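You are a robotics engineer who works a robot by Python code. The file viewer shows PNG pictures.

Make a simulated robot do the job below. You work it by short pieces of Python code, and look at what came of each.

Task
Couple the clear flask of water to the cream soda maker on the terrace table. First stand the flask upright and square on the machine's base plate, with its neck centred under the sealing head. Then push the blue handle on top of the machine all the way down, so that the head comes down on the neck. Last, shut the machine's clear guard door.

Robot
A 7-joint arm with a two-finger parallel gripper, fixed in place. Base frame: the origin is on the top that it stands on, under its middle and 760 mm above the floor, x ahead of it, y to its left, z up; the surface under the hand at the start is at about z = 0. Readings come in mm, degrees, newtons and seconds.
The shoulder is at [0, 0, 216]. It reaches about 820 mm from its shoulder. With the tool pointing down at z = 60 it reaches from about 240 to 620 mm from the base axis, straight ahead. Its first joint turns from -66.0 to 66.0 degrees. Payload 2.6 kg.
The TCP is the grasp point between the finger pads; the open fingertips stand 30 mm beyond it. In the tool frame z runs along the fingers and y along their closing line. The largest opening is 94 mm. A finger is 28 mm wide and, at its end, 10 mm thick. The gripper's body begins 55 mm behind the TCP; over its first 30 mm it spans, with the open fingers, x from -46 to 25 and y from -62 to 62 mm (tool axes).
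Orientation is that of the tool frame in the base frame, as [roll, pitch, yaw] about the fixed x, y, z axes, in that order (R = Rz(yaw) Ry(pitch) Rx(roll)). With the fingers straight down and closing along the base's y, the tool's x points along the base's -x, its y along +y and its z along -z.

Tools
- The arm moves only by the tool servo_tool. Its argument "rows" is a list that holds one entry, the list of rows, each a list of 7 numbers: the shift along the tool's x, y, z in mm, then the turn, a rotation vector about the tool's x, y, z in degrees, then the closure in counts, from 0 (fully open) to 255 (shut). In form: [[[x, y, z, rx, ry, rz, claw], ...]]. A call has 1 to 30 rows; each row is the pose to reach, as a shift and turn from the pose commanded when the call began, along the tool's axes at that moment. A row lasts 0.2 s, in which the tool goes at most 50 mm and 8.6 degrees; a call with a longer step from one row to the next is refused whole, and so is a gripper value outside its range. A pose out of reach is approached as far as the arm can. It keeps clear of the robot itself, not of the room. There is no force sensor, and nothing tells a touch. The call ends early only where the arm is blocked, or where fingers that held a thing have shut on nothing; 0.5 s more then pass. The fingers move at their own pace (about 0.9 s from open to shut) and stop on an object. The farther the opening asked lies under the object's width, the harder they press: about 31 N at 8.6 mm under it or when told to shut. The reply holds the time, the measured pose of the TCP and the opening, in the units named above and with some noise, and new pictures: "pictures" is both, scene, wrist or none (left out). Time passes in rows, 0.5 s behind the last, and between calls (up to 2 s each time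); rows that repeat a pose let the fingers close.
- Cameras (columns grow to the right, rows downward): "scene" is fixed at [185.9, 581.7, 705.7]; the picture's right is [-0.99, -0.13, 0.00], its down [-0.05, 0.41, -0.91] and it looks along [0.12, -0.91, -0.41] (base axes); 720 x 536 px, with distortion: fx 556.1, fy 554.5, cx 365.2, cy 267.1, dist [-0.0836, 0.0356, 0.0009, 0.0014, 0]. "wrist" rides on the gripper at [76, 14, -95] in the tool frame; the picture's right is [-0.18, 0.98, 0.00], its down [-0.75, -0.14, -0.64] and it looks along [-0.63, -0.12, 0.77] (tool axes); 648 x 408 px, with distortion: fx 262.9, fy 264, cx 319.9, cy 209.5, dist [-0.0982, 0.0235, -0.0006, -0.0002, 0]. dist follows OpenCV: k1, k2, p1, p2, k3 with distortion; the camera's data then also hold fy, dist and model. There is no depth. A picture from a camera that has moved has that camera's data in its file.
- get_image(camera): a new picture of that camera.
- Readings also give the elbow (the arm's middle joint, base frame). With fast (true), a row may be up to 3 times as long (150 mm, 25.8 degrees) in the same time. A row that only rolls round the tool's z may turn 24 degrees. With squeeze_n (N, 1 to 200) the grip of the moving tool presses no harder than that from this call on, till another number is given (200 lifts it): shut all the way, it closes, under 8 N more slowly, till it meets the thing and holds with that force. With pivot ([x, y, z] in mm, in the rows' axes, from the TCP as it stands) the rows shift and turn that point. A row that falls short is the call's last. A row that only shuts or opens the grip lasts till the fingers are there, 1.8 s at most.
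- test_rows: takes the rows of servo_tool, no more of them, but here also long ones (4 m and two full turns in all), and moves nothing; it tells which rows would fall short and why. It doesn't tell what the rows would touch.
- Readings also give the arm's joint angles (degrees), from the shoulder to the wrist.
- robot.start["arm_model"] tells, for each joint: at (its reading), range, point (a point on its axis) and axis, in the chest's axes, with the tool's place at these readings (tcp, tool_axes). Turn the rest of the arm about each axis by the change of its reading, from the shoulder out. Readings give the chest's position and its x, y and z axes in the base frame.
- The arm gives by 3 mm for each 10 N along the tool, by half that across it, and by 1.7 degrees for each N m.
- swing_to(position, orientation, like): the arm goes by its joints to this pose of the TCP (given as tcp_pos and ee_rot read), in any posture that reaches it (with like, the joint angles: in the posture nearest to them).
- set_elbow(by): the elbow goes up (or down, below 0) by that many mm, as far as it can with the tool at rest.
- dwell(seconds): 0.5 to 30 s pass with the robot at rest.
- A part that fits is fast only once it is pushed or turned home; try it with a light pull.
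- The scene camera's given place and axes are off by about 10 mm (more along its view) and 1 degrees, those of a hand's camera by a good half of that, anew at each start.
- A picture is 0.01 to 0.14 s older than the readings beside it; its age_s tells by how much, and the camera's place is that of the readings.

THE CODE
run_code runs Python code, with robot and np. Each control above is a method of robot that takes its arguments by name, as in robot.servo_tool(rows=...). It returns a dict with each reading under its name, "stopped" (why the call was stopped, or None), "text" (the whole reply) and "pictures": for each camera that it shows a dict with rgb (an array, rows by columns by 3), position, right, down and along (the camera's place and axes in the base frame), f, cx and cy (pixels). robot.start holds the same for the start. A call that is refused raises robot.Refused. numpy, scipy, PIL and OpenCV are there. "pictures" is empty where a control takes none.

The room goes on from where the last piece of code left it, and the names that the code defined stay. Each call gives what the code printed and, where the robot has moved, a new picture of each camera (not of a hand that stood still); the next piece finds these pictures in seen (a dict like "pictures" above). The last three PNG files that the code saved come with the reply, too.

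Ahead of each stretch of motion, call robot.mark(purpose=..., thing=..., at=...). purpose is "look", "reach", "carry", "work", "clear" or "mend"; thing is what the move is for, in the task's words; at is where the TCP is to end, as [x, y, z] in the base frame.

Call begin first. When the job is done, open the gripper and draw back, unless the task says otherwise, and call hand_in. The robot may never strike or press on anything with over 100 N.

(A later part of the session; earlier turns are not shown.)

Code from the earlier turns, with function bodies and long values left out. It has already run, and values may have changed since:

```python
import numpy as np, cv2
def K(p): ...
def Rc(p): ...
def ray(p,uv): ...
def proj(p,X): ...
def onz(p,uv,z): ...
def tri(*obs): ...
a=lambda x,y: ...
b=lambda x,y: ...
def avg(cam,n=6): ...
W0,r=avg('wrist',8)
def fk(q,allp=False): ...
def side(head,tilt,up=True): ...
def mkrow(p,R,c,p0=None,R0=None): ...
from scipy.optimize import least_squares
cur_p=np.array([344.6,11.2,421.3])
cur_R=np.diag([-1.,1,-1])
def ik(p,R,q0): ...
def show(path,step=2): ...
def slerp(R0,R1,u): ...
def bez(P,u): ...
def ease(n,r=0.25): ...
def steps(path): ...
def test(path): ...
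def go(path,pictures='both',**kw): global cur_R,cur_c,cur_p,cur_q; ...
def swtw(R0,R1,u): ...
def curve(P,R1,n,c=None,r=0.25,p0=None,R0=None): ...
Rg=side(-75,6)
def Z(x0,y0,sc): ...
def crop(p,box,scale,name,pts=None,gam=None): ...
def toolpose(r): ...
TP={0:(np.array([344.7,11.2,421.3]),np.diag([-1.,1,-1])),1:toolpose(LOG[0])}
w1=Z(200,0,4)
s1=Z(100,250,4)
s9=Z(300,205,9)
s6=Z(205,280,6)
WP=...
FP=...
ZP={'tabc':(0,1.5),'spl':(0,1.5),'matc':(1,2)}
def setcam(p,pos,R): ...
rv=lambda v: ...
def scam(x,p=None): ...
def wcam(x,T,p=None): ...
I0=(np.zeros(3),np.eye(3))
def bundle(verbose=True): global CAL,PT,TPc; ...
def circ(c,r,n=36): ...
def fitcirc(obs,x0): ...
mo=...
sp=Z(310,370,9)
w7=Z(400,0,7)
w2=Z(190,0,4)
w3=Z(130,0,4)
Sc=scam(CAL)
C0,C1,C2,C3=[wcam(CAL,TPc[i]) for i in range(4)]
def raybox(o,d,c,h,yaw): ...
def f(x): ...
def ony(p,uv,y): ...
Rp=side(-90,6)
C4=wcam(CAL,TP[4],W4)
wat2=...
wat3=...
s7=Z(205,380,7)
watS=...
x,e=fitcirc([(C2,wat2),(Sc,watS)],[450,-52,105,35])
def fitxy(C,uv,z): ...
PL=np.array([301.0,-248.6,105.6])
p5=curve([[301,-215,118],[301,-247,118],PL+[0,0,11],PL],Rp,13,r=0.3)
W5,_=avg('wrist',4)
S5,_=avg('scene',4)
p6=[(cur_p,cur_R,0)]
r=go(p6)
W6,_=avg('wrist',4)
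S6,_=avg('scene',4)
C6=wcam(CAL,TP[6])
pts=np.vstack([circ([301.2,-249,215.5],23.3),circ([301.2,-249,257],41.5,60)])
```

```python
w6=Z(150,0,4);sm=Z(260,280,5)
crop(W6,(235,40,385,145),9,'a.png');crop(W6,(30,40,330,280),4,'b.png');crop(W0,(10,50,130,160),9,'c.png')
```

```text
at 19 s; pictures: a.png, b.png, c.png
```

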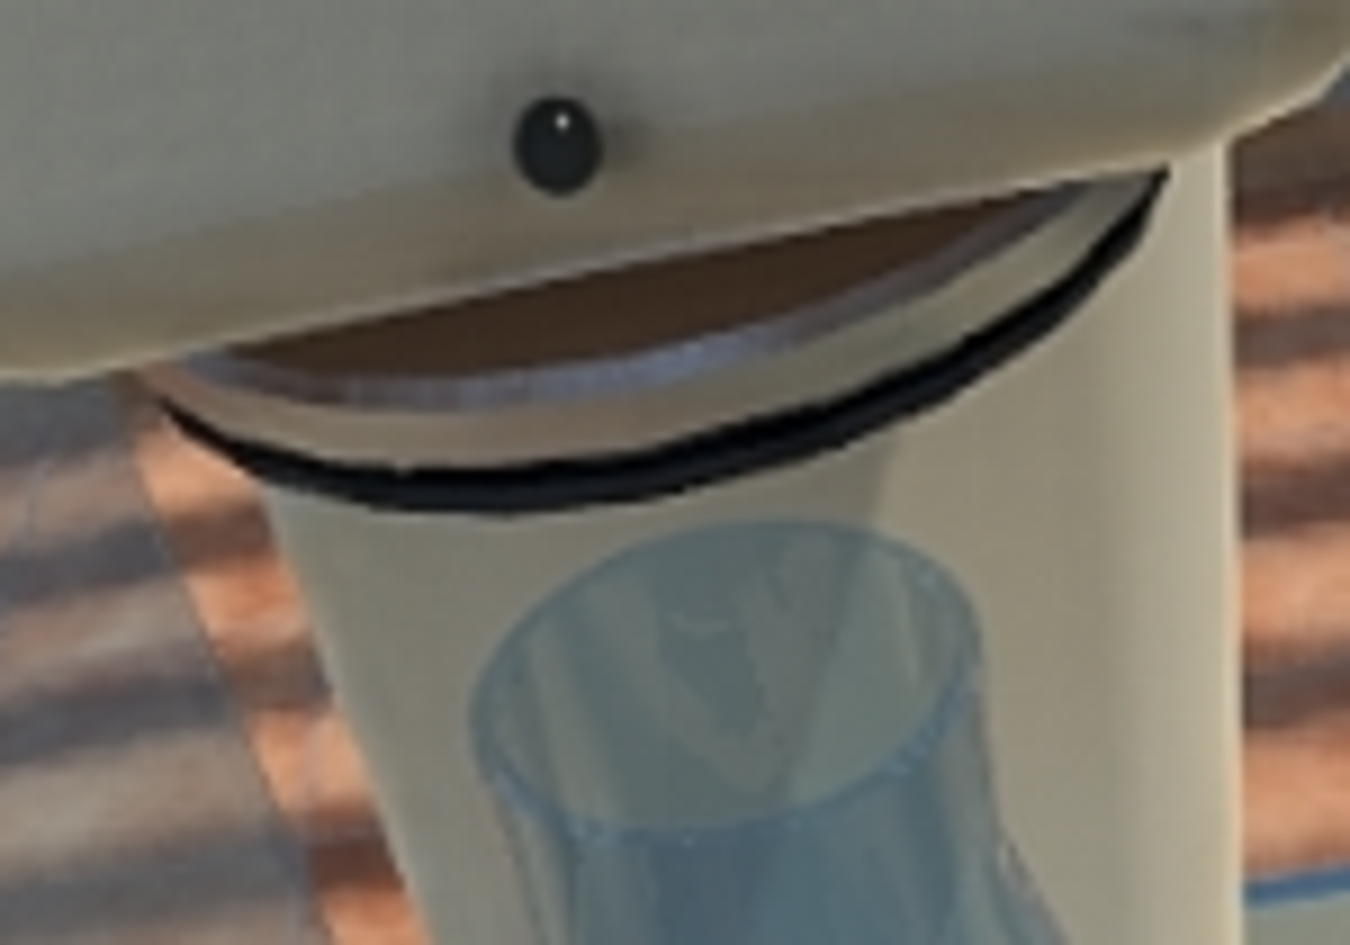

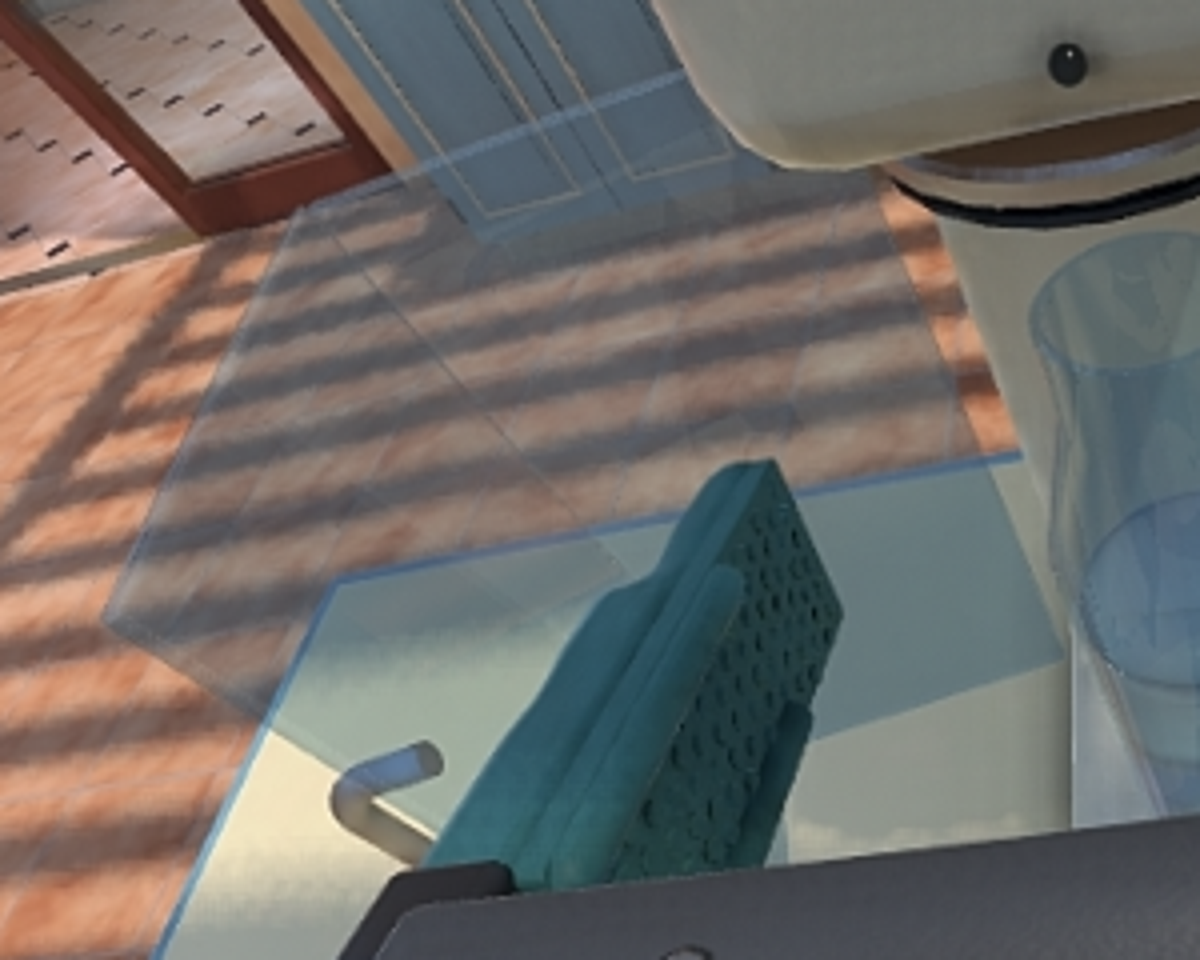

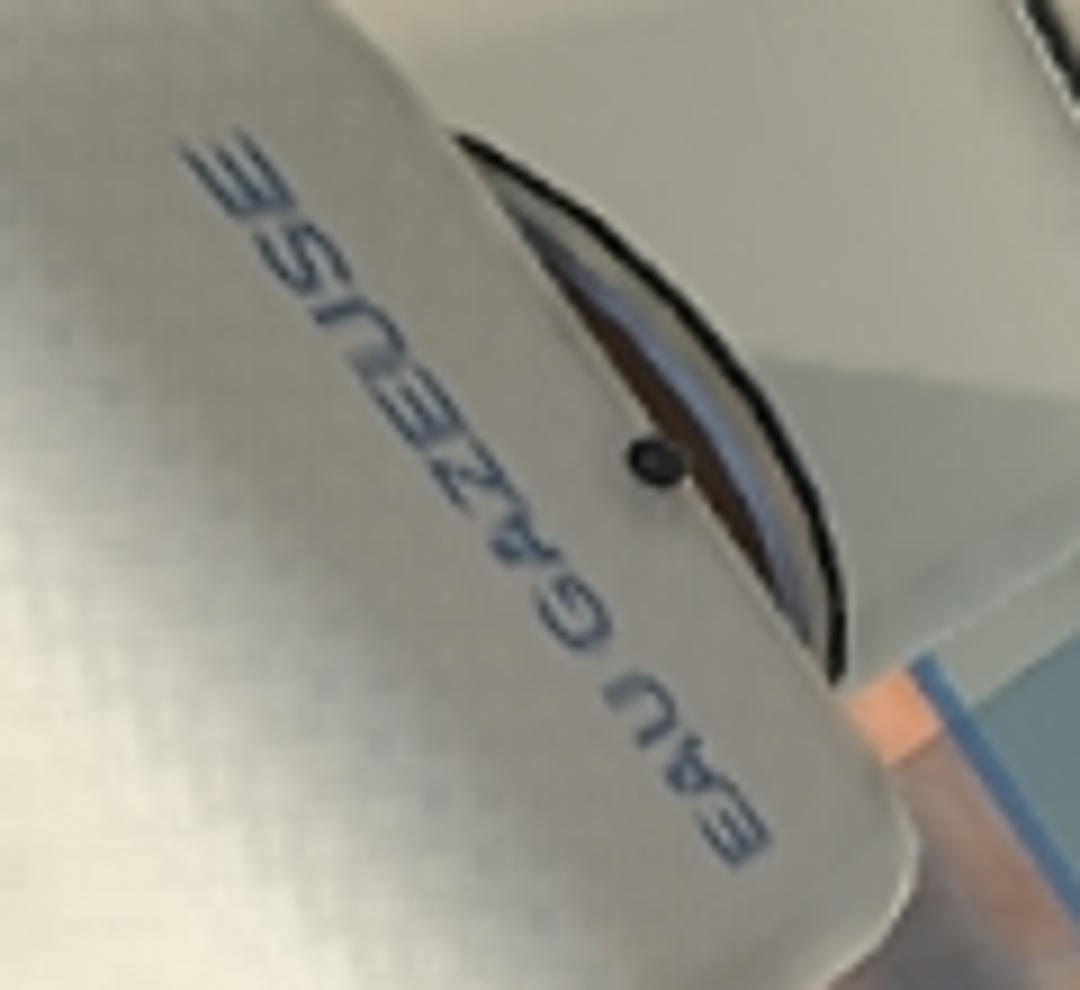

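```python
y9=Z(235,40,9);y4=Z(30,40,4);x9=Z(10,50,9)
WP['dot'][6]=y9(557,145);WP['dot'][0]=x9(655,462)
WP['tabc'][6]=y4(331,581);WP['dct'][6]=y4(300,207);WP['dr4'][6]=w6(1153,121);WP['fr1'][6]=y4(731,156)
WP['dtt']={6:y4(104,620),1:w1(421,250),'S':s1(611,322)}
WP['dhb']={6:y4(1062,658),0:b(640,410),'S':sp(188,287)}
WP['dtb']={0:b(977,522),'S':sm(26,832)}
WP['hroot']={6:y4(428,758),1:w1(468,464),'S':s6(309,495)}
bundle(False)
for k in['dot','mouth','dct','dcb','dtt','dtb','dhb','hroot']:print(k,PT[k])
Sc=scam(CAL);C0,C1,C2,C3,C6=[wcam(CAL,TPc[i]) for i in(0,1,2,3,6)]
ringobs=[(Sc,[s9(*u) for u in[(310,990),(368,1033),(440,1056),(520,1064),(600,1057),(672,1036),(727,1000)]]),
(C0,[x9(*u) for u in[(465,133),(590,208),(690,300),(780,415),(828,520),(847,620)]]),
(C1,[w7(*u) for u in[(98,228),(148,265),(220,277),(300,280),(420,270),(520,249),(595,222),(626,192)]]),
(C6,[y9(*u) for u in[(160,405),(250,475),(370,509),(500,515),(680,493),(850,443),(1000,365),(1120,262),(1168,175)]])]
print('ring',*fitcirc(ringobs,[300,-248,256,42]))
m6=[y9(*u) for u in[(469,715),(505,635),(620,552),(770,517),(900,543),(981,640),(930,750),(800,822),(680,843),(560,828),(492,778)]]
print('mouth before',fitcirc([(Sc,mo[0][1]),(C0,mo[1][1]),(C1,mo[2][1])],[449,-50,200,25])[0])
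for z in(213,214,215,216):print(z,fitxy(C6,m6,z))
print('water',fitxy(C6,[w6(*u) for u in[(603,750),(640,685),(735,649),(815,678),(845,740),(810,810),(705,848),(630,817)]],106.7+15))
```

```text
cal [4.78, -4.05, 1.73, -0.24, 0.07, -0.05, -4.12, 2.71, -4.83, 0.17, -0.44, 0.15] 
sd [1.17, 1.19, 2.26, 0.09, 0.09, 0.1, 0.45, 0.18, 0.64, 0.09, 0.07, 0.1] cost 43.822590159987605 sd dot [0.5 1.1 0.7]
dot [ 300.6 -200.7  284.1]
mouth [450.8 -53.7 197.6]
dct [ 483.3 -278.3  257.9]
dcb [ 479.9 -278.2   18.9]
dtt [ 457.8 -158.4  258.7]
dtb [ 456.9 -159.1   19.4]
dhb [ 367.1 -301.9   18.8]
hroot [ 463.  -174.1  189. ]
ring [ 300.8 -252.1  255.1   42.1] [-0.4  0.1  0.1  0.1  0.2  0.2  0.3 -0.2 -0.4 -0.2 -0.4 -0.1  0.  -0.2
 -0.5 -0.5 -0.5 -0.1  0.5  0.5 -0.3  0.4  0.4  0.1  0.  -0.1 -0.1  0.3
  0.4 -0.2]
mouth before [450.7 -53.8 199.   23.5]
213 [ 302.  -248.3   24.1]
214 [ 301.9 -246.9   23.9]
215 [ 301.7 -245.5   23.7]
216 [ 301.6 -244.1   23.5]
water [ 301.8 -245.2   34.1]
at 19 s; pictures: none, as the robot has not moved
```

```python
for k in('mouth','hbot','htop'):WP.pop(k,None)
WP['dct'].pop(0,None)
WP['E1']={0:x9(737,871),6:w6(255,92)};WP['E2']={0:x9(774,843),6:w6(281,152)};WP['E3']={0:x9(240,128),6:w6(849,26)}
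for k,u in {'sp1':(1273,592),'sp2':(1233,591),'sp3':(1387,602),'dr2':(1264,27),'dr3':(1252,152),'dr4':(1240,263),'hg1':(1391,246)}.items():WP[k][4]=w3(*u)
for k,u in {'dr2':(1296,27),'dr3':(1280,159),'dr4':(1265,275),'hg1':(1424,258)}.items():WP[k][5]=w3(*u)
s4=Z(260,300,5)
FP['sc1'][2][4]=s4(279,648);FP['sc4'][2][4]=s4(541,675);FP['sc1'][2][5]=sm(352,547);FP['sc4'][2][5]=sm(583,565)
wat6=[w6(*u) for u in[(603,750),(640,685),(735,649),(815,678),(845,740),(810,810),(705,848),(630,817)]]
def nrm(p,uvs):
    n=cv2.undistortPointsIter(np.array(uvs,float)[:,None],K(p),np.array(p['dist'],float),None,None,(3,100,1e-9))[:,0];return np.c_[n,np.ones(len(n))]
def circres(C,uvs,c,r):
    uvs=np.array(uvs);d=nrm(C,uvs)@Rc(C);o=C['position'];P=o+d*((c[2]-o[2])/d[:,2])[:,None]
    t=np.arctan2(P[:,1]-c[1],P[:,0]-c[0]);e=lambda t:proj(C,np.array(c)+r*np.c_[np.cos(t),np.sin(t),0*t])
    q=e(t);tg=e(t+1e-3)-q;tg/=np.linalg.norm(tg,axis=1)[:,None];dd=uvs-q
    return dd[:,0]*tg[:,1]-dd[:,1]*tg[:,0]
EX0=dict(rx=301,ry=-250,rz=255,rr=42,ax=450.5,ay=-53,mz=199,mr=23.5,wz=106,wr=34.3,gx=451.5,gy=-52,bx=301,by=-248,H=15)
def extra(C,e,T,pr=False):
    o={}
    for c,(_,uv) in zip(['S',0,1,6],ringobs):o['ring',c]=circres(C[c],uv,[e['rx'],e['ry'],e['rz']],e['rr'])/.35
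    for c,(_,uv) in zip(['S',0,1],mo):o['mo',c]=circres(C[c],uv,[e['ax'],e['ay'],e['mz']],e['mr'])/.6
    o['m6']=circres(C[6],m6,[e['bx'],e['by'],e['mz']+e['H']],e['mr'])/.5
    o['wS']=circres(C['S'],watS,[e['ax'],e['ay'],e['wz']],e['wr'])/.5;o['w2']=circres(C[2],wat2,[e['ax'],e['ay'],e['wz']],e['wr'])/.6
    o['w3']=circres(C[3],wat3,[e['gx'],e['gy'],e['wz']],e['wr'])/1.
    o['w5']=circres(C[5],wat3,[e['bx'],e['by'],e['wz']+T[5][0][2]-T[3][0][2]],e['wr'])/2.
    o['w6']=circres(C[6],wat6,[e['bx'],e['by'],e['wz']+e['H']],e['wr'])/.5
    o['g']=np.array([(np.array([e['gx']-e['ax'],e['gy']-e['ay']])@Rg[:2,2])/.4])
    if pr:
        for k,v in o.items():print(k,v)
    return list(o.values())
def bundle(verbose=True):
    global CAL,TPc,PT,EX
    vk=list(TP);wk=list(WP);fkk=list(FP);ek=list(EX0);ne=len(ek)
    x0=np.r_[CAL,np.zeros(6*len(vk)),np.concatenate([tri(*[(scam(CAL) if c=='S' else wcam(CAL,TP[c]),uv) for c,uv in WP[k].items()])[0] for k in wk]),np.concatenate([FP[k][0] for k in fkk]),list(EX0.values())]
    def un(x):
        d=x[12:12+6*len(vk)].reshape(-1,6);T={k:(TP[k][0]+e[:3],rv(e[3:])@TP[k][1]) for k,e in zip(vk,d)}
        P=x[12+6*len(vk):-ne].reshape(-1,3);return d,T,dict(zip(wk+fkk,P)),dict(zip(ek,x[-ne:]))
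    def f(x,pr=False):
        d,T,P,E=un(x);C={k:wcam(x,T[k]) for k in vk};C['S']=scam(x);CW=wcam(x,I0)
        o=[x[:12]/[8,8,14,.8,.8,.8,5,5,5,.5,.5,.5],(d/[.6,.6,.6,.1,.1,.1]).ravel()]
        if pr:print(np.round(d,2).tolist())
        for k in wk:
            e=np.concatenate([proj(C[c],P[k])[0]-uv for c,uv in WP[k].items()]);o.append(e/.4)
            if k in ZP:o.append([(P[k][2]-ZP[k][0])/ZP[k][1]])
            if pr:print(k,P[k],e)
        for k in fkk:
            e=np.concatenate([(proj(CW,P[k]) if c=='W' else proj(C['S'],T[c][0]+T[c][1]@P[k]))[0]-uv for c,uv in FP[k][2].items()]);o.append(e/.4)
            o.append((P[k]-FP[k][0])/FP[k][1])
            if pr:print(k,P[k],e)
        m=np.array([1,-1,1]);o+=[(P['sc1']*m-P['sc4'])/.2,(P['sc2']*m-P['sc3'])/.2,(P['sc1']-P['sc2'])[[0,2]]/.1]
        return np.concatenate(o+extra(C,E,T,pr))
    so=least_squares(f,x0,loss='soft_l1',f_scale=2,x_scale='jac',max_nfev=60);f(so.x,verbose)
    CAL=so.x[:12];d,TPc,PT,EX=un(so.x);cov=np.linalg.inv(so.jac.T@so.jac)[-ne:,-ne:]
    print('cal',np.round(CAL,2).tolist(),'cost',so.cost);print({k:(round(float(v),1),round(float(np.sqrt(cov[i,i])),1)) for i,(k,v) in enumerate(EX.items())})
    i,j=ek.index('ry'),ek.index('by');print('dy',EX['by']-EX['ry'],np.sqrt(cov[i,i]+cov[j,j]-2*cov[i,j]))
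bundle()
```

```text
[[-0.21, 0.05, 0.29, -0.09, 0.0, 0.08], [-0.49, -0.63, 0.2, 0.11, -0.16, -0.09], [0.1, -0.22, -0.05, -0.05, 0.01, 0.04], [-0.13, -0.31, -0.59, -0.01, 0.02, -0.06], [-0.3, -0.21, -0.12, -0.03, -0.03, -0.03], [0.5, 0.34, -0.02, 0.05, -0.03, 0.01], [0.62, 1.43, 0.03, -0.02, 0.05, 0.02]]
dot [ 300.5 -200.   284.3] [ 0.3 -0.1  0.1  0.3  0.1  0.1  0.1 -0. ]
dct [ 483.1 -277.8  258.4] [ 0.6 -0.8 -0.4 -0.2  0.1  0.4]
dcb [ 479.1 -276.6   20.5] [ 0.1  0.   0.   0.  -0.1  0. ]
tabc [ 792.6 -441.     1.3] [ 0.1 -0.2  0.1  0.1 -0.1  0.4 -0.2  0.   0.1 -0.2]
dr2 [ -550.  -2109.8  -176.7] [-0.1 -0.2 -0.1  0.1  0.3  0.1  0.   0. ]
dr3 [ -555.5 -2124.6  -371.1] [ 0.  -0.1 -0.1  0.1  0.1 -0.2  0.1  0.1 -0.   0.1]
dr4 [ -555.4 -2124.2  -562.1] [ 0.   0.1 -0.3 -0.  -0.2 -0.2  0.2 -0.   0.2  0. ]
hg1 [ -852.4 -2136.2  -577.8] [ 0.2  0.3 -0.   0.2 -0.  -0.6 -0.1  0.1 -0.2 -0. ]
hg2 [ 1157.9 -2134.7    22.2] [ 0.1 -0.  -0.1  0. ]
hg3 [ 1838.2 -2122.6    25.4] [-0.1  0.   0.1 -0.1]
hg4 [ 1802.9 -2063.   -545.7] [-0.1  0.1  0.1 -0.2]
fr1 [ 1210.9 -2120.7  -598.2] [-0.2  0.2  0.2 -0.1  0.1 -0.2]
fr2 [ 1737.2 -2056.9    61.7] [-0.  0.  0. -0.]
fr3 [ -918.3 -2140.5  -606.5] [-0.3 -0.6  0.5  0.1  0.   0.7]
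matc [696.7 -19.3   0.4] [0.1 0.  0.1 0.3]
sp1 [ 152.1 -308.1    0.2] [ 0.2  0.2 -0.1  0.2  0.1  0.1  0.1 -0.1 -0.4 -0.2]
sp2 [ 163.6 -311.3    0.4] [ 0.2  0.   0.   0.1  0.  -0.   0.1  0.2 -0.4 -0.1]
sp3 [ 122.  -293.7    0.8] [ 0.   0.1 -0.2 -0.  -0.1  0.   0.2 -0.1]
sp4 [ 119.9 -267.5    0.4] [-0.   0.2  0.2 -0.1 -0.1 -0.1]
dtt [ 457.1 -157.2  259.3] [-0.4 -0.5  0.5  2.2  0.1  0.4]
dhb [ 366.8 -300.8   19.6] [-0.   0.2 -0.5 -0.6 -1.2 -0.1]
dtb [ 456.3 -158.2   20.5] [0.1 0.4 0.4 0.1]
hroot [ 462.2 -172.9  190. ] [ 0.3  0.3 -0.3 -0.1 -0.1 -0.7]
E1 [ 335.  -199.1  308.1] [-0.3 -0.3 -0.2  0.1]
E2 [ 335.4 -200.3  300.8] [-0.2 -0.2 -0.1  0.1]
E3 [ 265.4 -200.2  301. ] [0.  0.2 0.2 0. ]
r+ [13.6 47.6 29.8] [-0.2 -0.3 -0.1  0.6]
r- [-14.6  47.3  29.5] [-0.2 -0.2]
l+ [ 13.8 -47.6  29.9] [ 0.  -0.3  0.1 -0.2 -0.9 -0.6  0.3 -0.1]
l- [-13.6 -47.7  30. ] [0.3 0.1]
ro+ [14.5 56.2 30.5] [-0.2 -0.2]
ro- [-13.6  56.2  30.6] [-0.1 -0.2]
sc1 [ 23.8 -39.3 -63.3] [ 0.   0.1  0.  -0.1 -0.2  0.2 -0.1  0.  -0.   0. ]
sc2 [ 23.8 -21.6 -63.3] [ 0.1  0.  -0.4 -0.1  0.  -0. ]
sc3 [ 23.8  21.6 -63.4] [-0.  -0.   0.2  0.   0.4 -0. ]
sc4 [ 23.8  39.3 -63.4] [ 0.1  0.   0.   0.1  0.   0.4 -0.5 -0.8 -0.3  0. ]
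('ring', 'S') [-0.9  0.4  0.4  0.3  0.4  0.6  0.6]
('ring', 0) [ 0.  -0.7 -0.1 -0.6  0.1  0.4]
('ring', 1) [-0.1 -1.1 -1.2 -1.1 -0.   1.3  1.2 -1.2]
('ring', 6) [ 0.5  0.7 -0.2 -0.3 -0.6 -0.6  0.7  0.9 -0.4]
('mo', 'S') [0.7 0.1 0.6 0.1 0.6 1.  0.8 1.4]
('mo', 0) [-0.9 -1.9  0.2  1.2  0.7]
('mo', 1) [ 0.7  0.   1.7  1.   0.7 -0.3 -0.3  0.6]
m6 [-1.  -0.5 -0.5 -0.7  0.2 -0.6 -0.9 -0.2  0.1 -0.5 -0.2]
wS [ 0.6  1.1  1.1 -0.1 -0.4  1.7  1.3  0.5 -0.6 -0.5]
w2 [-1.3  0.7  2.6  1.9 -0.4 -0.5 -0.8  0.3  2.2  0.9 -0.4 -0.6]
w3 [-1.7 -0.5  0.7  0.5  0.  -0.   0.1  0.  -1.2 -1.1  0.9 -0.1  0.   0.6
 -0.8]
w5 [-0.4  0.   0.4  0.1 -0.2 -0.3 -0.3 -0.4 -0.9 -0.7  0.4  0.   0.2  0.7
  0.1]
w6 [ 0.6  0.1 -0.7  1.2  0.9  0.1 -1.   0.8]
g [-0.9]
cal [4.4, -3.69, 2.05, -0.25, 0.03, -0.09, -4.16, 2.73, -4.96, 0.12, -0.46, 0.1] cost 97.77361053647519
{'rx': (300.6, 0.5), 'ry': (-251.3, 1.0), 'rz': (255.4, 0.6), 'rr': (42.1, 0.3), 'ax': (449.4, 0.5), 'ay': (-51.8, 0.7), 'mz': (201.0, 0.6), 'mr': (23.7, 0.2), 'wz': (106.7, 0.6), 'wr': (34.5, 0.2), 'gx': (451.2, 0.6), 'gy': (-51.0, 0.7), 'bx': (301.7, 0.5), 'by': (-246.1, 0.8), 'H': (13.1, 0.7)}
dy 5.1927925318270525 1.1114738328530647
at 19 s; pictures: none, as the robot has not moved
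```

```python
Sc=scam(CAL)
bar=ony(Sc,s9(518,190),-251);print('bar',bar,'housing top',ony(Sc,s9(518,562),-251))
Rh=side(-90,80)
touch=bar-(10+30)*Rh[:,2];print(touch)
robot.mark(purpose="reach",thing="blue handle",at=[float(v) for v in touch])
hov=touch+[0,0,14]
p7=curve([[301,-135,380],[301,-150,490],hov+[0,15,22],hov],Rh,14,c=255,r=0.25)
for p,R,_ in p7:
    tp=np.array([p+R@[x,0,30] for x in(-14,0,14)]);print(p,tp[1],np.linalg.norm((tp-bar)[:,1:],axis=1).min().round(1))
show(p7,4);test(p7)
```

```text
bar [ 300.9 -251.   409.6] housing top [ 301.4 -251.   337.2]
[ 300.9 -244.1  449. ]
[ 301. -135.  260.] [ 301.  -163.7  251.1] 167.2
[ 301.  -135.6  287.5] [ 301.  -163.6  276.9] 145.3
[ 301.  -137.7  325. ] [ 301.  -164.7  312. ] 116.9
[ 301.  -142.2  362.9] [ 301.  -167.9  347.3] 91.0
[ 301.  -149.4  395.8] [ 301.  -173.4  377.8] 72.2
[ 301.  -159.   423.1] [ 301.  -181.2  402.9] 60.5
[ 301.  -171.   444.6] [ 301.  -191.   422.3] 54.2
[ 301.  -184.7  459.9] [ 301.  -202.5  435.8] 50.8
[ 300.9 -199.4  469.4] [ 300.9 -214.8  443.7] 47.8
[ 300.9 -214.2  473.5] [ 300.9 -227.   446.4] 43.9
[ 300.9 -227.8  472.7] [ 300.9 -237.9  444.5] 37.3
[ 300.9 -237.8  468.8] [ 300.9 -245.4  439.7] 30.7
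[ 300.9 -242.8  464.7] [ 300.9 -248.6  435.2] 25.7
[ 300.9 -244.1  463. ] [ 300.9 -249.3  433.4] 23.9
0 [ 301. -135.  260.] q [  -1.2    7.6    9.8  127.7 -103.8  104.1  -76.3] err 0.0 elb [ 68.1   6.2 519.6] wr [301.   56.  319.3]
4 [ 301.  -149.4  395.8] q [   2.8   -7.     4.3  104.2  -85.8  105.1 -116.5] err 0.0 elb [ -9.9   2.6 527.1] wr [301.   10.6 515.8]
8 [ 300.9 -199.4  469.4] q [  11.3   -0.2   -6.5   73.6  -68.8  117.3 -153. ] err 0.0 elb [ 25.7  -8.3 526.1] wr [301.  -96.8 641.1]
12 [ 300.9 -242.8  464.7] q [  64.    13.5   42.    56.4  -72.2  137.1 -172. ] err 1.0 elb [ 57.3 -75.  512.6] wr [ 300.1 -202.5  659.7]
13 [ 300.9 -244.1  463. ] q [  64.    13.7   41.2   56.5  -71.   136.9 -172. ] err 1.9 elb [ 57.6 -76.2 512.2] wr [ 299.5 -206.9  657.9]
14 [38.1  5.6] every row is in reach
at 19 s; pictures: scene, wrist
```

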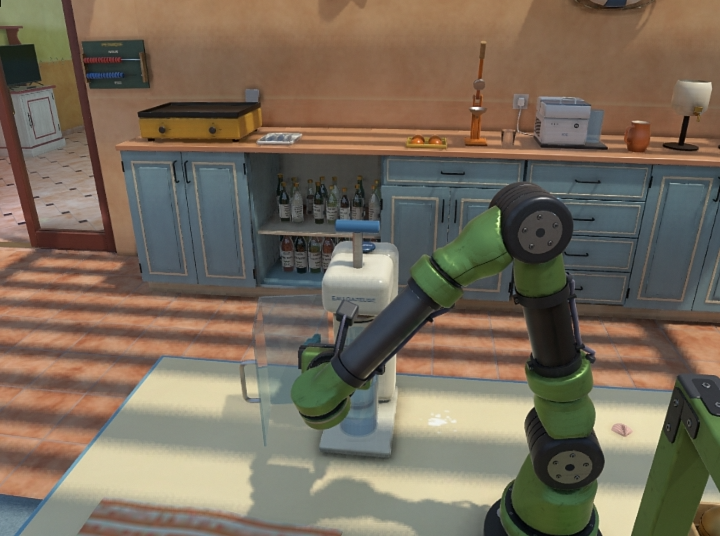

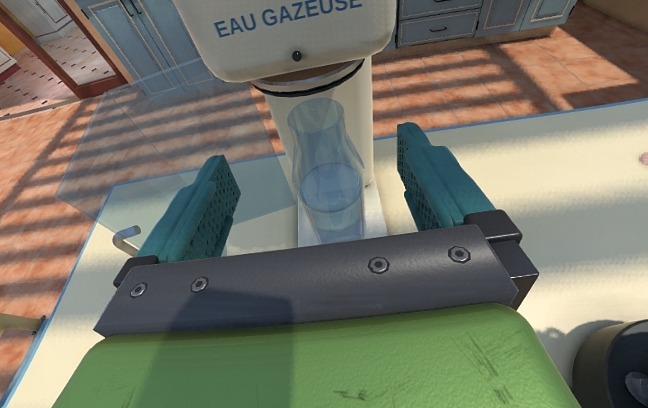

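```python
Rh=side(-60,79)
n=Rh[:,2]*[0,1,1];n/=np.linalg.norm(n)
touch=bar-10*n-30*Rh[:,2]+[0,0,1];print(touch)
hov=touch+[0,0,14]
p7=curve([[301,-135,380],[301,-150,480],hov+[0,15,18],hov],Rh,14,c=255,r=0.25)
for p,R,_ in p7:
    tp=np.array([p+R@[x,y,30] for x in(-14,0,14) for y in(-10,10)]);print(p,np.linalg.norm((tp-bar)[:,1:],axis=1).min().round(1))
show(p7+[(touch-[0,0,60],Rh,255)],3);test(p7+[(touch-[0,0,60],Rh,255)])
```

```text
[ 298.  -244.4  449.9]
[ 301. -135.  260.] 167.2
[ 301.  -135.6  287.2] 145.2
[ 301.  -137.7  324. ] 116.9
[ 300.9 -142.3  360.8] 91.2
[ 300.7 -149.4  392.6] 71.9
[ 300.4 -159.1  419.1] 59.0
[ 300.1 -171.1  440.1] 51.3
[ 299.7 -184.8  455.5] 46.9
[ 299.2 -199.6  465.5] 44.0
[ 298.8 -214.4  470.5] 40.2
[ 298.4 -228.1  471.1] 35.1
[ 298.1 -238.1  468.4] 29.5
[ 298.1 -243.1  465.3] 25.3
[ 298.  -244.4  463.9] 23.8
0 [ 301. -135.  260.] q [  -1.2    7.5    9.8  127.8 -103.8  104.   -76.7] err 0.0 elb [ 67.8   6.2 519.7] wr [300.6  56.  319.3]
3 [ 300.9 -142.3  360.8] q [   1.2   -6.7    6.2  113.3  -89.5  100.8 -110.9] err 0.0 elb [ -8.6   3.2 527.1] wr [295.3  28.5 464.8]
6 [ 300.1 -171.1  440.1] q [   4.9   -7.7   -2.2   91.3  -74.3  105.  -146.6] err 0.0 elb [-13.8   0.2 526.9] wr [288.8 -37.8 588.8]
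9 [ 298.8 -214.4  470.5] q [ -64.    -9.6  -75.4   73.4  -72.9  118.1 -172. ] err 2.3 elb [  4.5 -52.2 522.8] wr [ 279.  -127.7  648.4]
12 [ 298.1 -243.1  465.3] q [ -64.   -21.   -71.8   75.2  -71.6  116.8 -172. ] err 19.1 elb [ -21.3 -103.9  508.6] wr [ 249.3 -183.1  640.4]
14 [ 298.  -244.4  389.9] q [ -64.   -19.   -80.2   84.5  -60.4  106.3 -172. ] err 6.9 elb [-17.6 -98.6 510.7] wr [ 266.7 -203.4  581.8]
15 [74.   6.1] would fall short: row 10, 11, 12, 13, 14, 15 (row 10: joint 7 at its end (1 is at the shoulder); short by 8.0 mm and 3.0 degrees; another posture of the arm reaches the last pose)
at 19 s; pictures: scene, wrist
```

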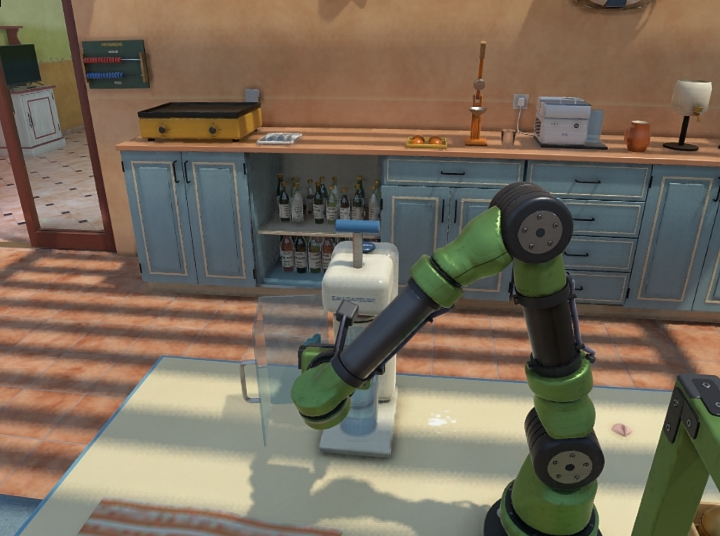

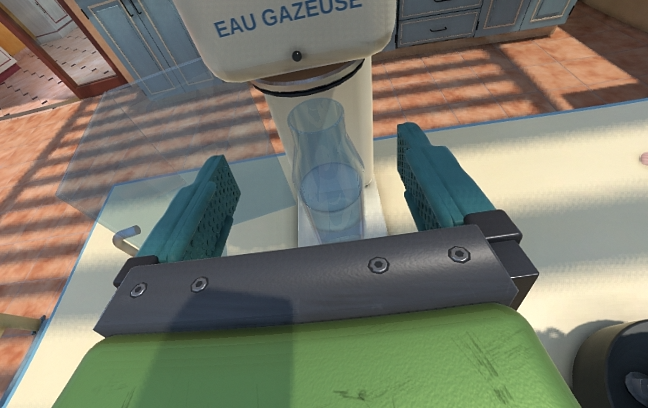

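```python
Rh=side(-90,78)@rv([0,0,35])
touch=bar-40*Rh[:,2];print(touch)
hov=touch+[0,0,14]
p7=curve([[301,-135,380],[301,-150,480],hov+[0,15,18],hov],Rh,14,c=255,r=0.25)
print([np.linalg.norm((np.array([p+R@[x,y,30] for x in(-14,0,14) for y in(-10,10)])-bar)[:,1:],axis=1).min().round(0) for p,R,_ in p7])
show(p7+[(touch-[0,0,60],Rh,255)],3);test(p7+[(touch-[0,0,60],Rh,255)])
```

```text
[ 300.9 -242.7  448.7]
[np.float64(167.0), np.float64(145.0), np.float64(117.0), np.float64(91.0), np.float64(72.0), np.float64(59.0), np.float64(52.0), np.float64(48.0), np.float64(45.0), np.float64(41.0), np.float64(35.0), np.float64(30.0), np.float64(25.0), np.float64(24.0)]
0 [ 301. -135.  260.] q [  -1.2    7.6    9.8  127.7 -103.9  104.2  -75.6] err 0.0 elb [ 68.3   6.2 519.6] wr [301.   56.  319.1]
3 [ 301.  -142.2  360.7] q [  1.4  -5.5   6.5 112.5 -90.7 103.1 -96.8] err 0.0 elb [ -2.4   3.2 527.2] wr [301.   29.6 463.2]
6 [ 301.  -170.5  439.7] q [   6.    -5.6   -0.4   89.9  -77.9  109.3 -116.3] err 0.0 elb [ -2.7   0.1 527.2] wr [301.  -34.1 586. ]
9 [ 300.9 -213.1  469.6] q [  13.9    2.2   -8.7   69.6  -64.9  119.1 -131.7] err 0.0 elb [ 37.  -13.5 524.7] wr [ 300.9 -122.9  648.1]
12 [ 300.9 -241.4  464.1] q [  22.6   10.4  -13.7   57.6  -56.4  131.4 -142.2] err 0.0 elb [ 73.9 -37.9 516. ] wr [ 300.9 -195.7  658.8]
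14 [ 300.9 -242.7  388.7] q [  22.4    5.6  -12.7   78.1  -43.5  108.8 -125.3] err 0.0 elb [ 50.4 -27.3 521.9] wr [ 300.9 -201.1  584.4]
15 [74.   6.2] every row is in reach
at 19 s; pictures: scene, wrist
```

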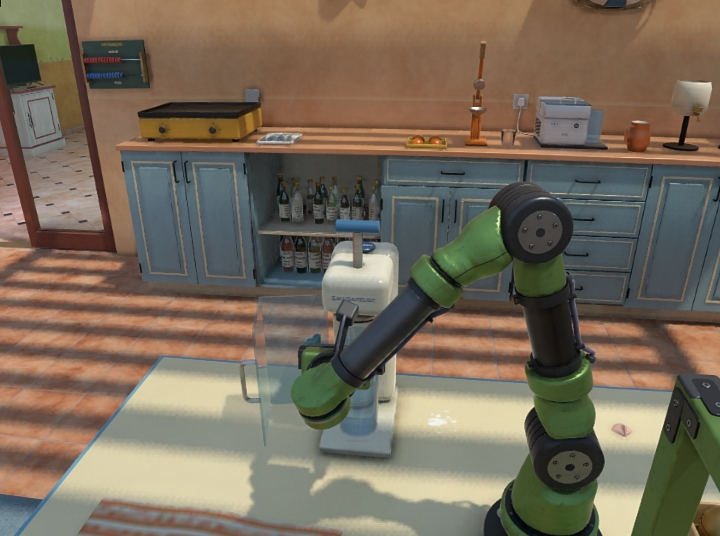

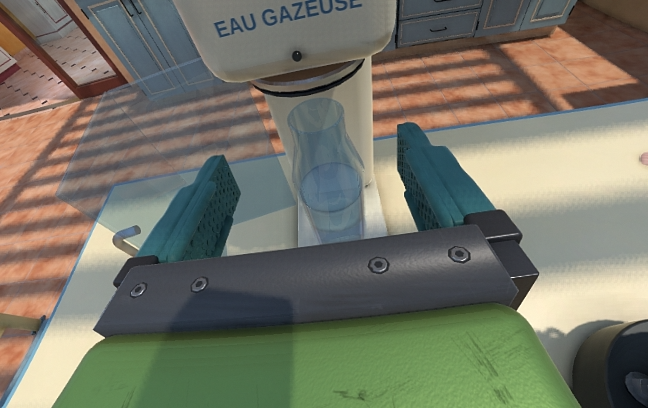

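```python
robot.mark(purpose="reach",thing="blue handle",at=[float(v) for v in touch])
r=go(p7);TP[7]=toolpose(r)
W7,_=avg('wrist',4);S7,_=avg('scene',6);C7=wcam(CAL,TP[7])
bp=np.array([bar+[x,0,0] for x in np.linspace(-36,36,13)])
pts=np.vstack([circ([301.5,-247,214],23.7),circ([301.5,-247,14],36,40),circ([301.5,-247,120.5],34.5,40),bp])
crop(W7,(150,0,490,260),4,'a.png',proj(C7,bp));crop(S7,(300,190,420,470),5,'b.png');crop(S7,(310,305,410,465),8,'c.png',proj(Sc,pts))
```

```text
time: 22.4
tcp_pos: [299.9, -242.7, 462.3]
ee_rot: [-173.1, -9.8, -125.6]
finger_gap: 0.0
joint angles: [22.9, 11.1, -14.8, 57.0, -55.5, 132.6, -143.1]
elbow: [78.5, -39.4, 512.7]
joints allow a turn about the tool's z of: [320.0, -30.0]
chest position: [0.5, 0.0, 216.3]
chest axes: [[1.0, 0.0, 0.0], [0.0, 1.0, 0.0], [0.0, 0.0, 1.0]]
stopped None cmd [ 300.9 -242.7  462.7] d [-1.  -0.  -0.4] drot [0.03, 0.04, -0.01] fk [ 300.3 -243.4  462.3]
at 22 s; pictures: scene, wrist, a.png, b.png, c.png
```

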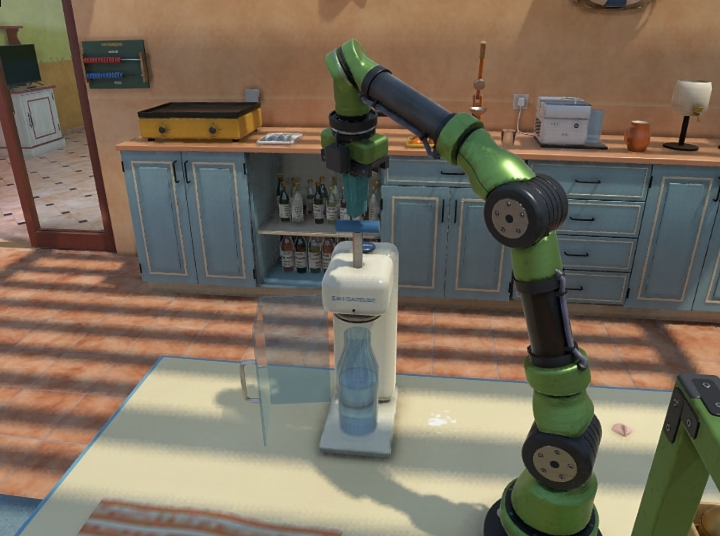

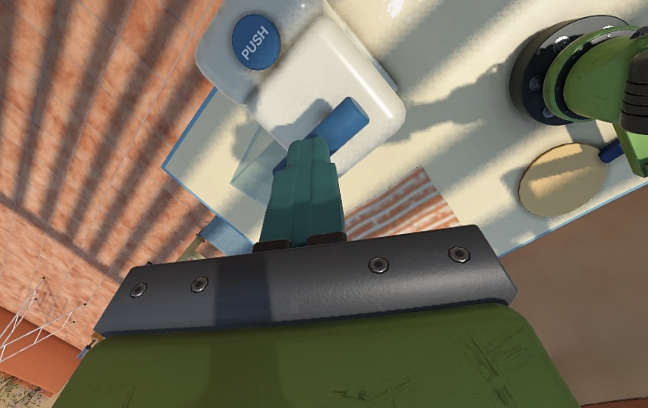

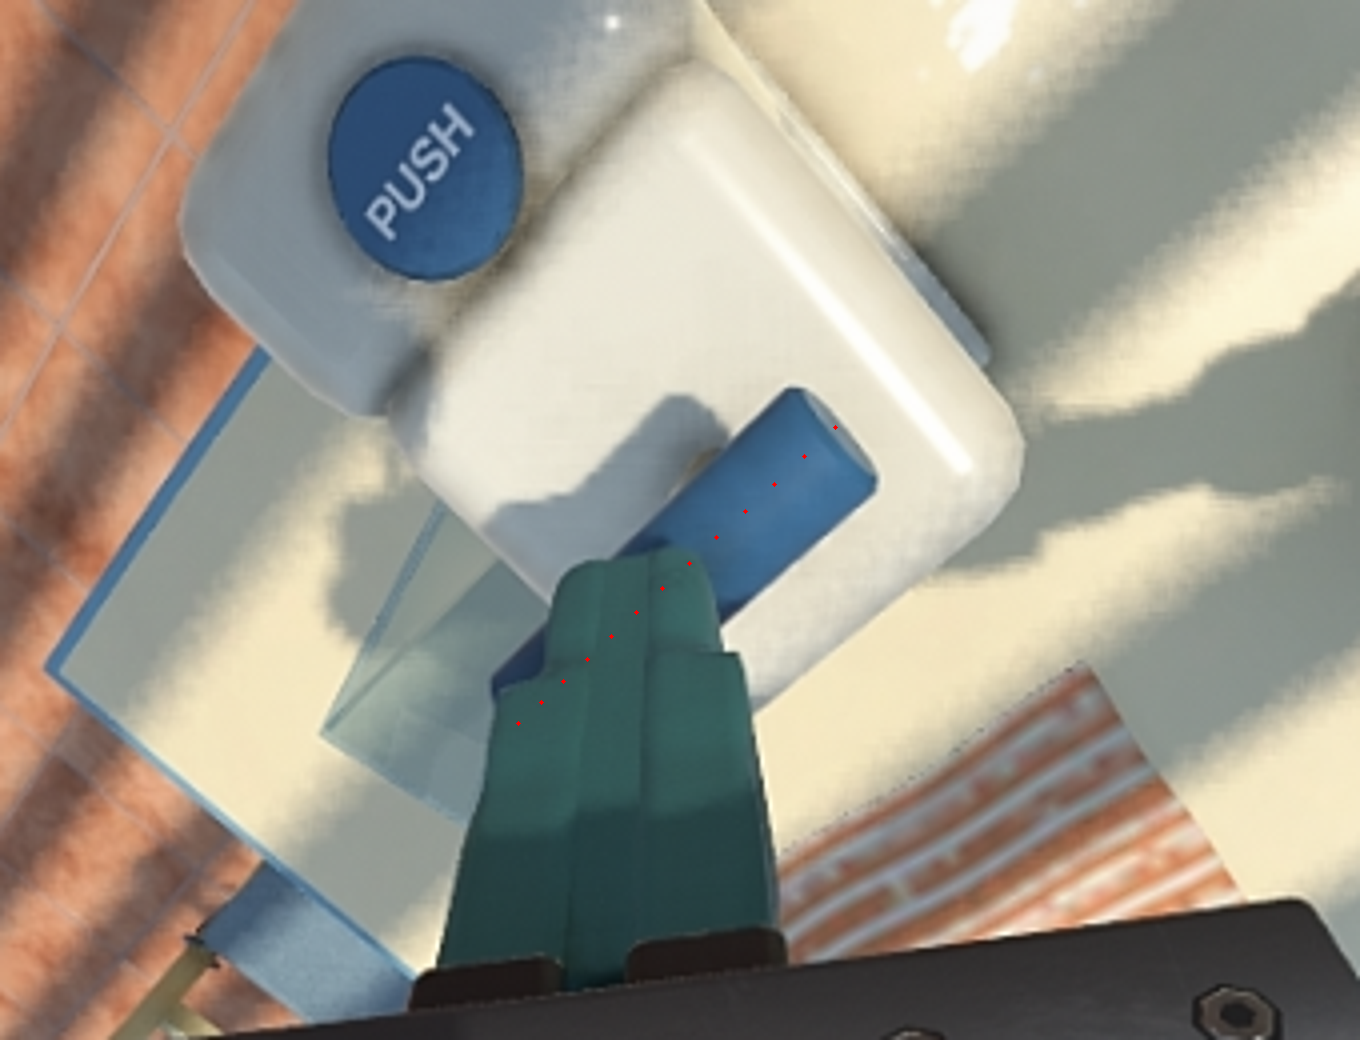

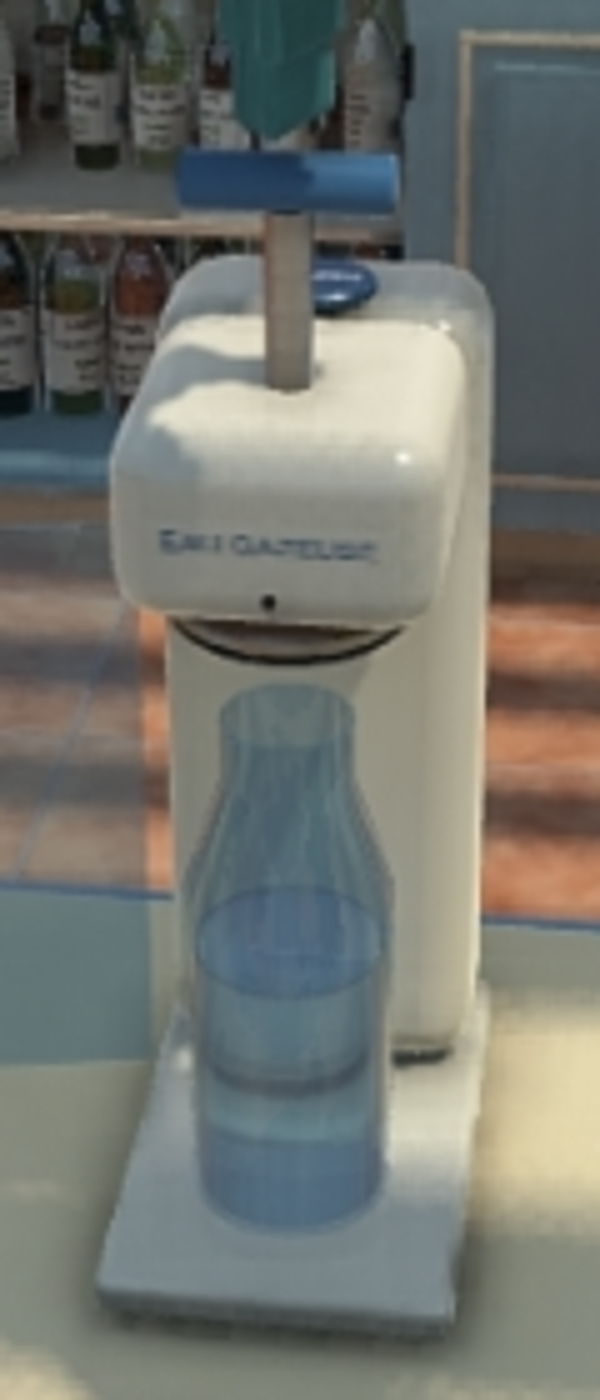

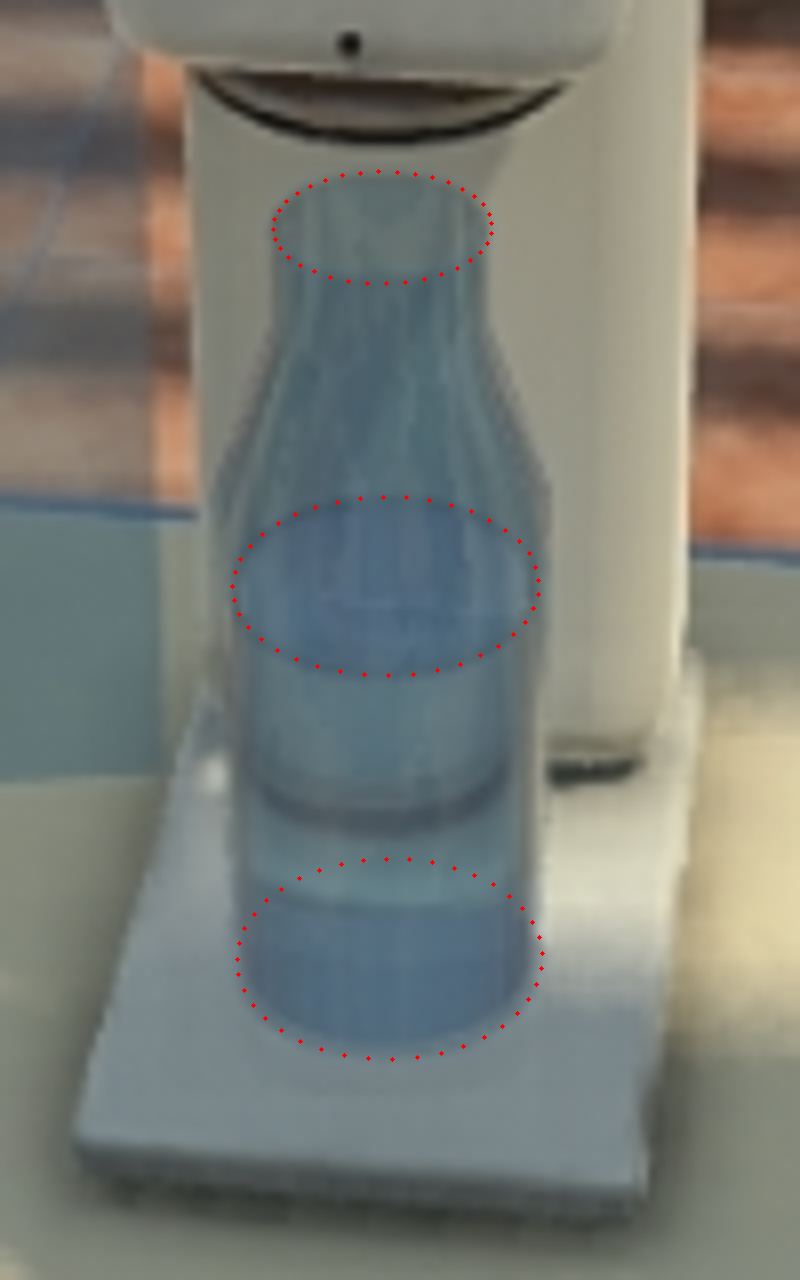

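```python
t1=touch-[0,0,47]
robot.mark(purpose="work",thing="blue handle",at=[float(v) for v in t1])
r=go(curve([t1],Rh,9,r=0.3))
W8,_=avg('wrist',3);S8,_=avg('scene',6)
crop(W8,(150,0,490,260),3,'a.png');crop(S8,(300,190,420,470),5,'b.png')
```

```text
time: 24.4
tcp_pos: [300.7, -243.0, 409.9]
ee_rot: [-172.3, -9.9, -125.8]
finger_gap: 0.0
joint angles: [22.0, 6.1, -13.4, 73.8, -45.7, 113.3, -128.4]
elbow: [52.5, -26.7, 521.1]
joints allow a turn about the tool's z of: [300.0, -40.0]
chest position: [0.5, 0.0, 216.3]
chest axes: [[1.0, 0.0, 0.0001], [0.0, 1.0, -0.0001], [-0.0001, 0.0001, 1.0]]
stopped None cmd [ 300.9 -242.7  401.7] d [-0.2 -0.3  8.2] drot [-0.51, -0.54, -0.07] fk [ 300.5 -243.2  408.7]
at 24 s; pictures: scene, wrist, a.png, b.png
```

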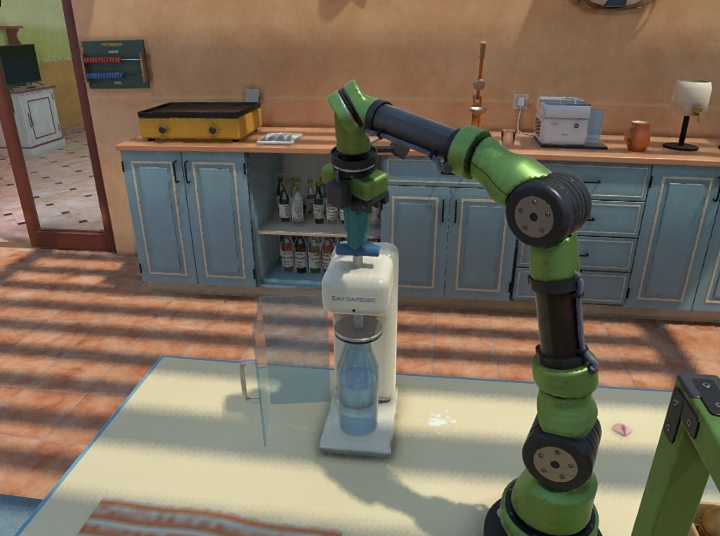

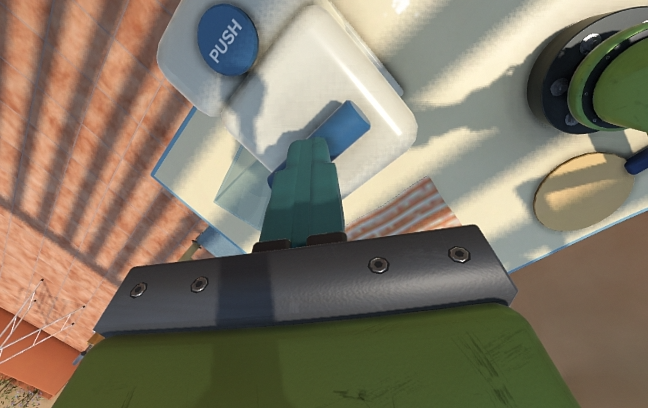

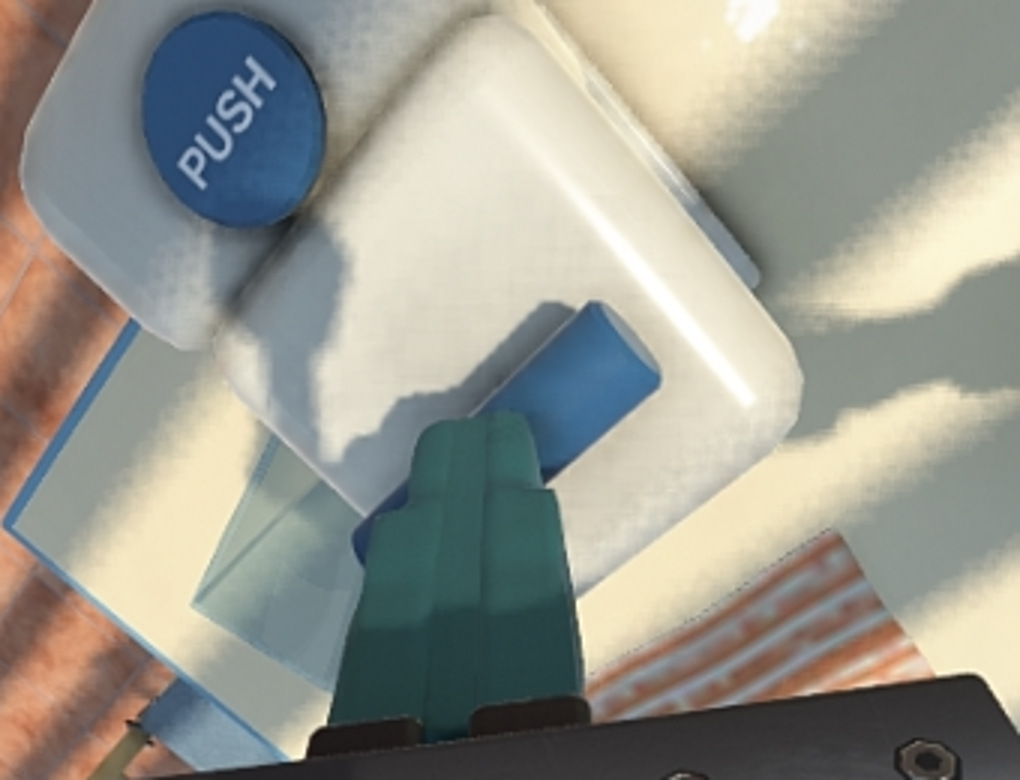

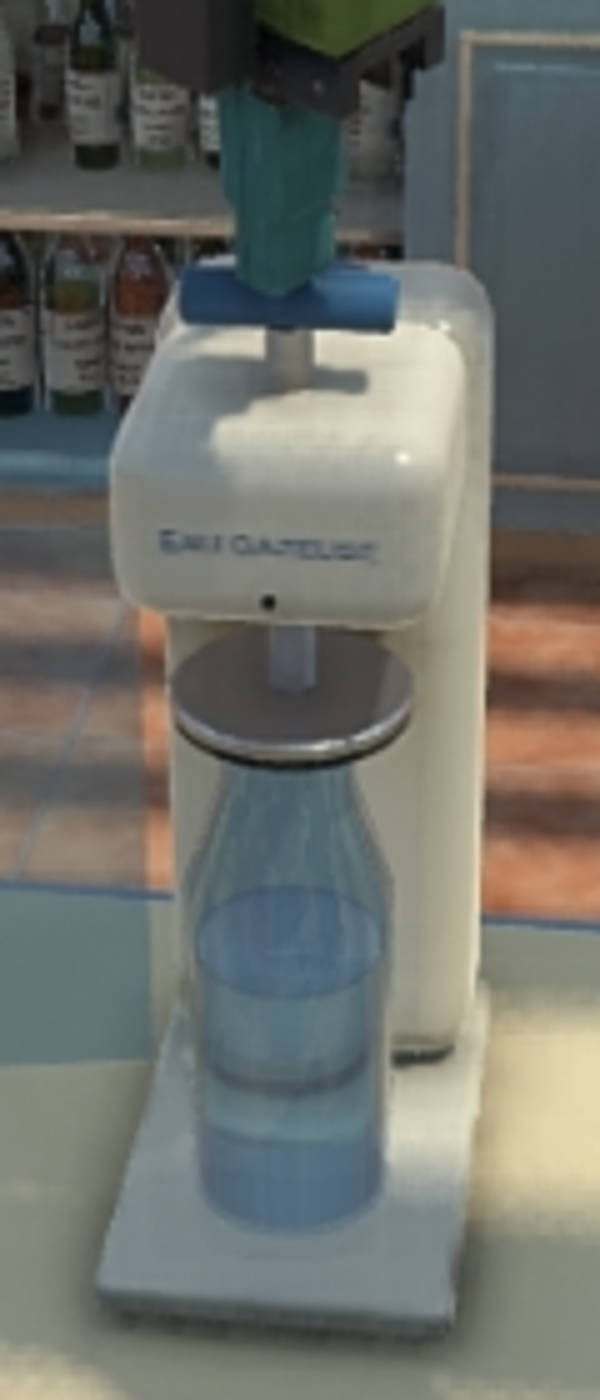

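```python
def barz(S):
    im=S['rgb'].astype(float);out=[]
    for c0,c1 in((340,346),(371,377)):
        bl=(im[:,c0:c1,2]-im[:,c0:c1,0]).mean(1);out.append(np.round(bl[215:262]).astype(int).tolist())
    return out
q5=Z(300,190,5)
print(ony(Sc,q5(290,211),-251),ony(Sc,q5(290,329),-251))
print('ring front',ony(Sc,q5(288,666),-209.2),ony(Sc,q5(290,769),-209.2))
pts=np.vstack([circ([301.5,-247,214],23.7),circ([300.6,-251.3,214],42.1,60)])
crop(S8,(320,230,400,360),10,'a.png',proj(Sc,pts))
```

```text
[ 300.2 -251.   399.2] [ 300.5 -251.   358.1]
ring front [ 296.1 -209.2  255.7] [ 295.7 -209.2  216.2]
at 24 s; pictures: a.png
```

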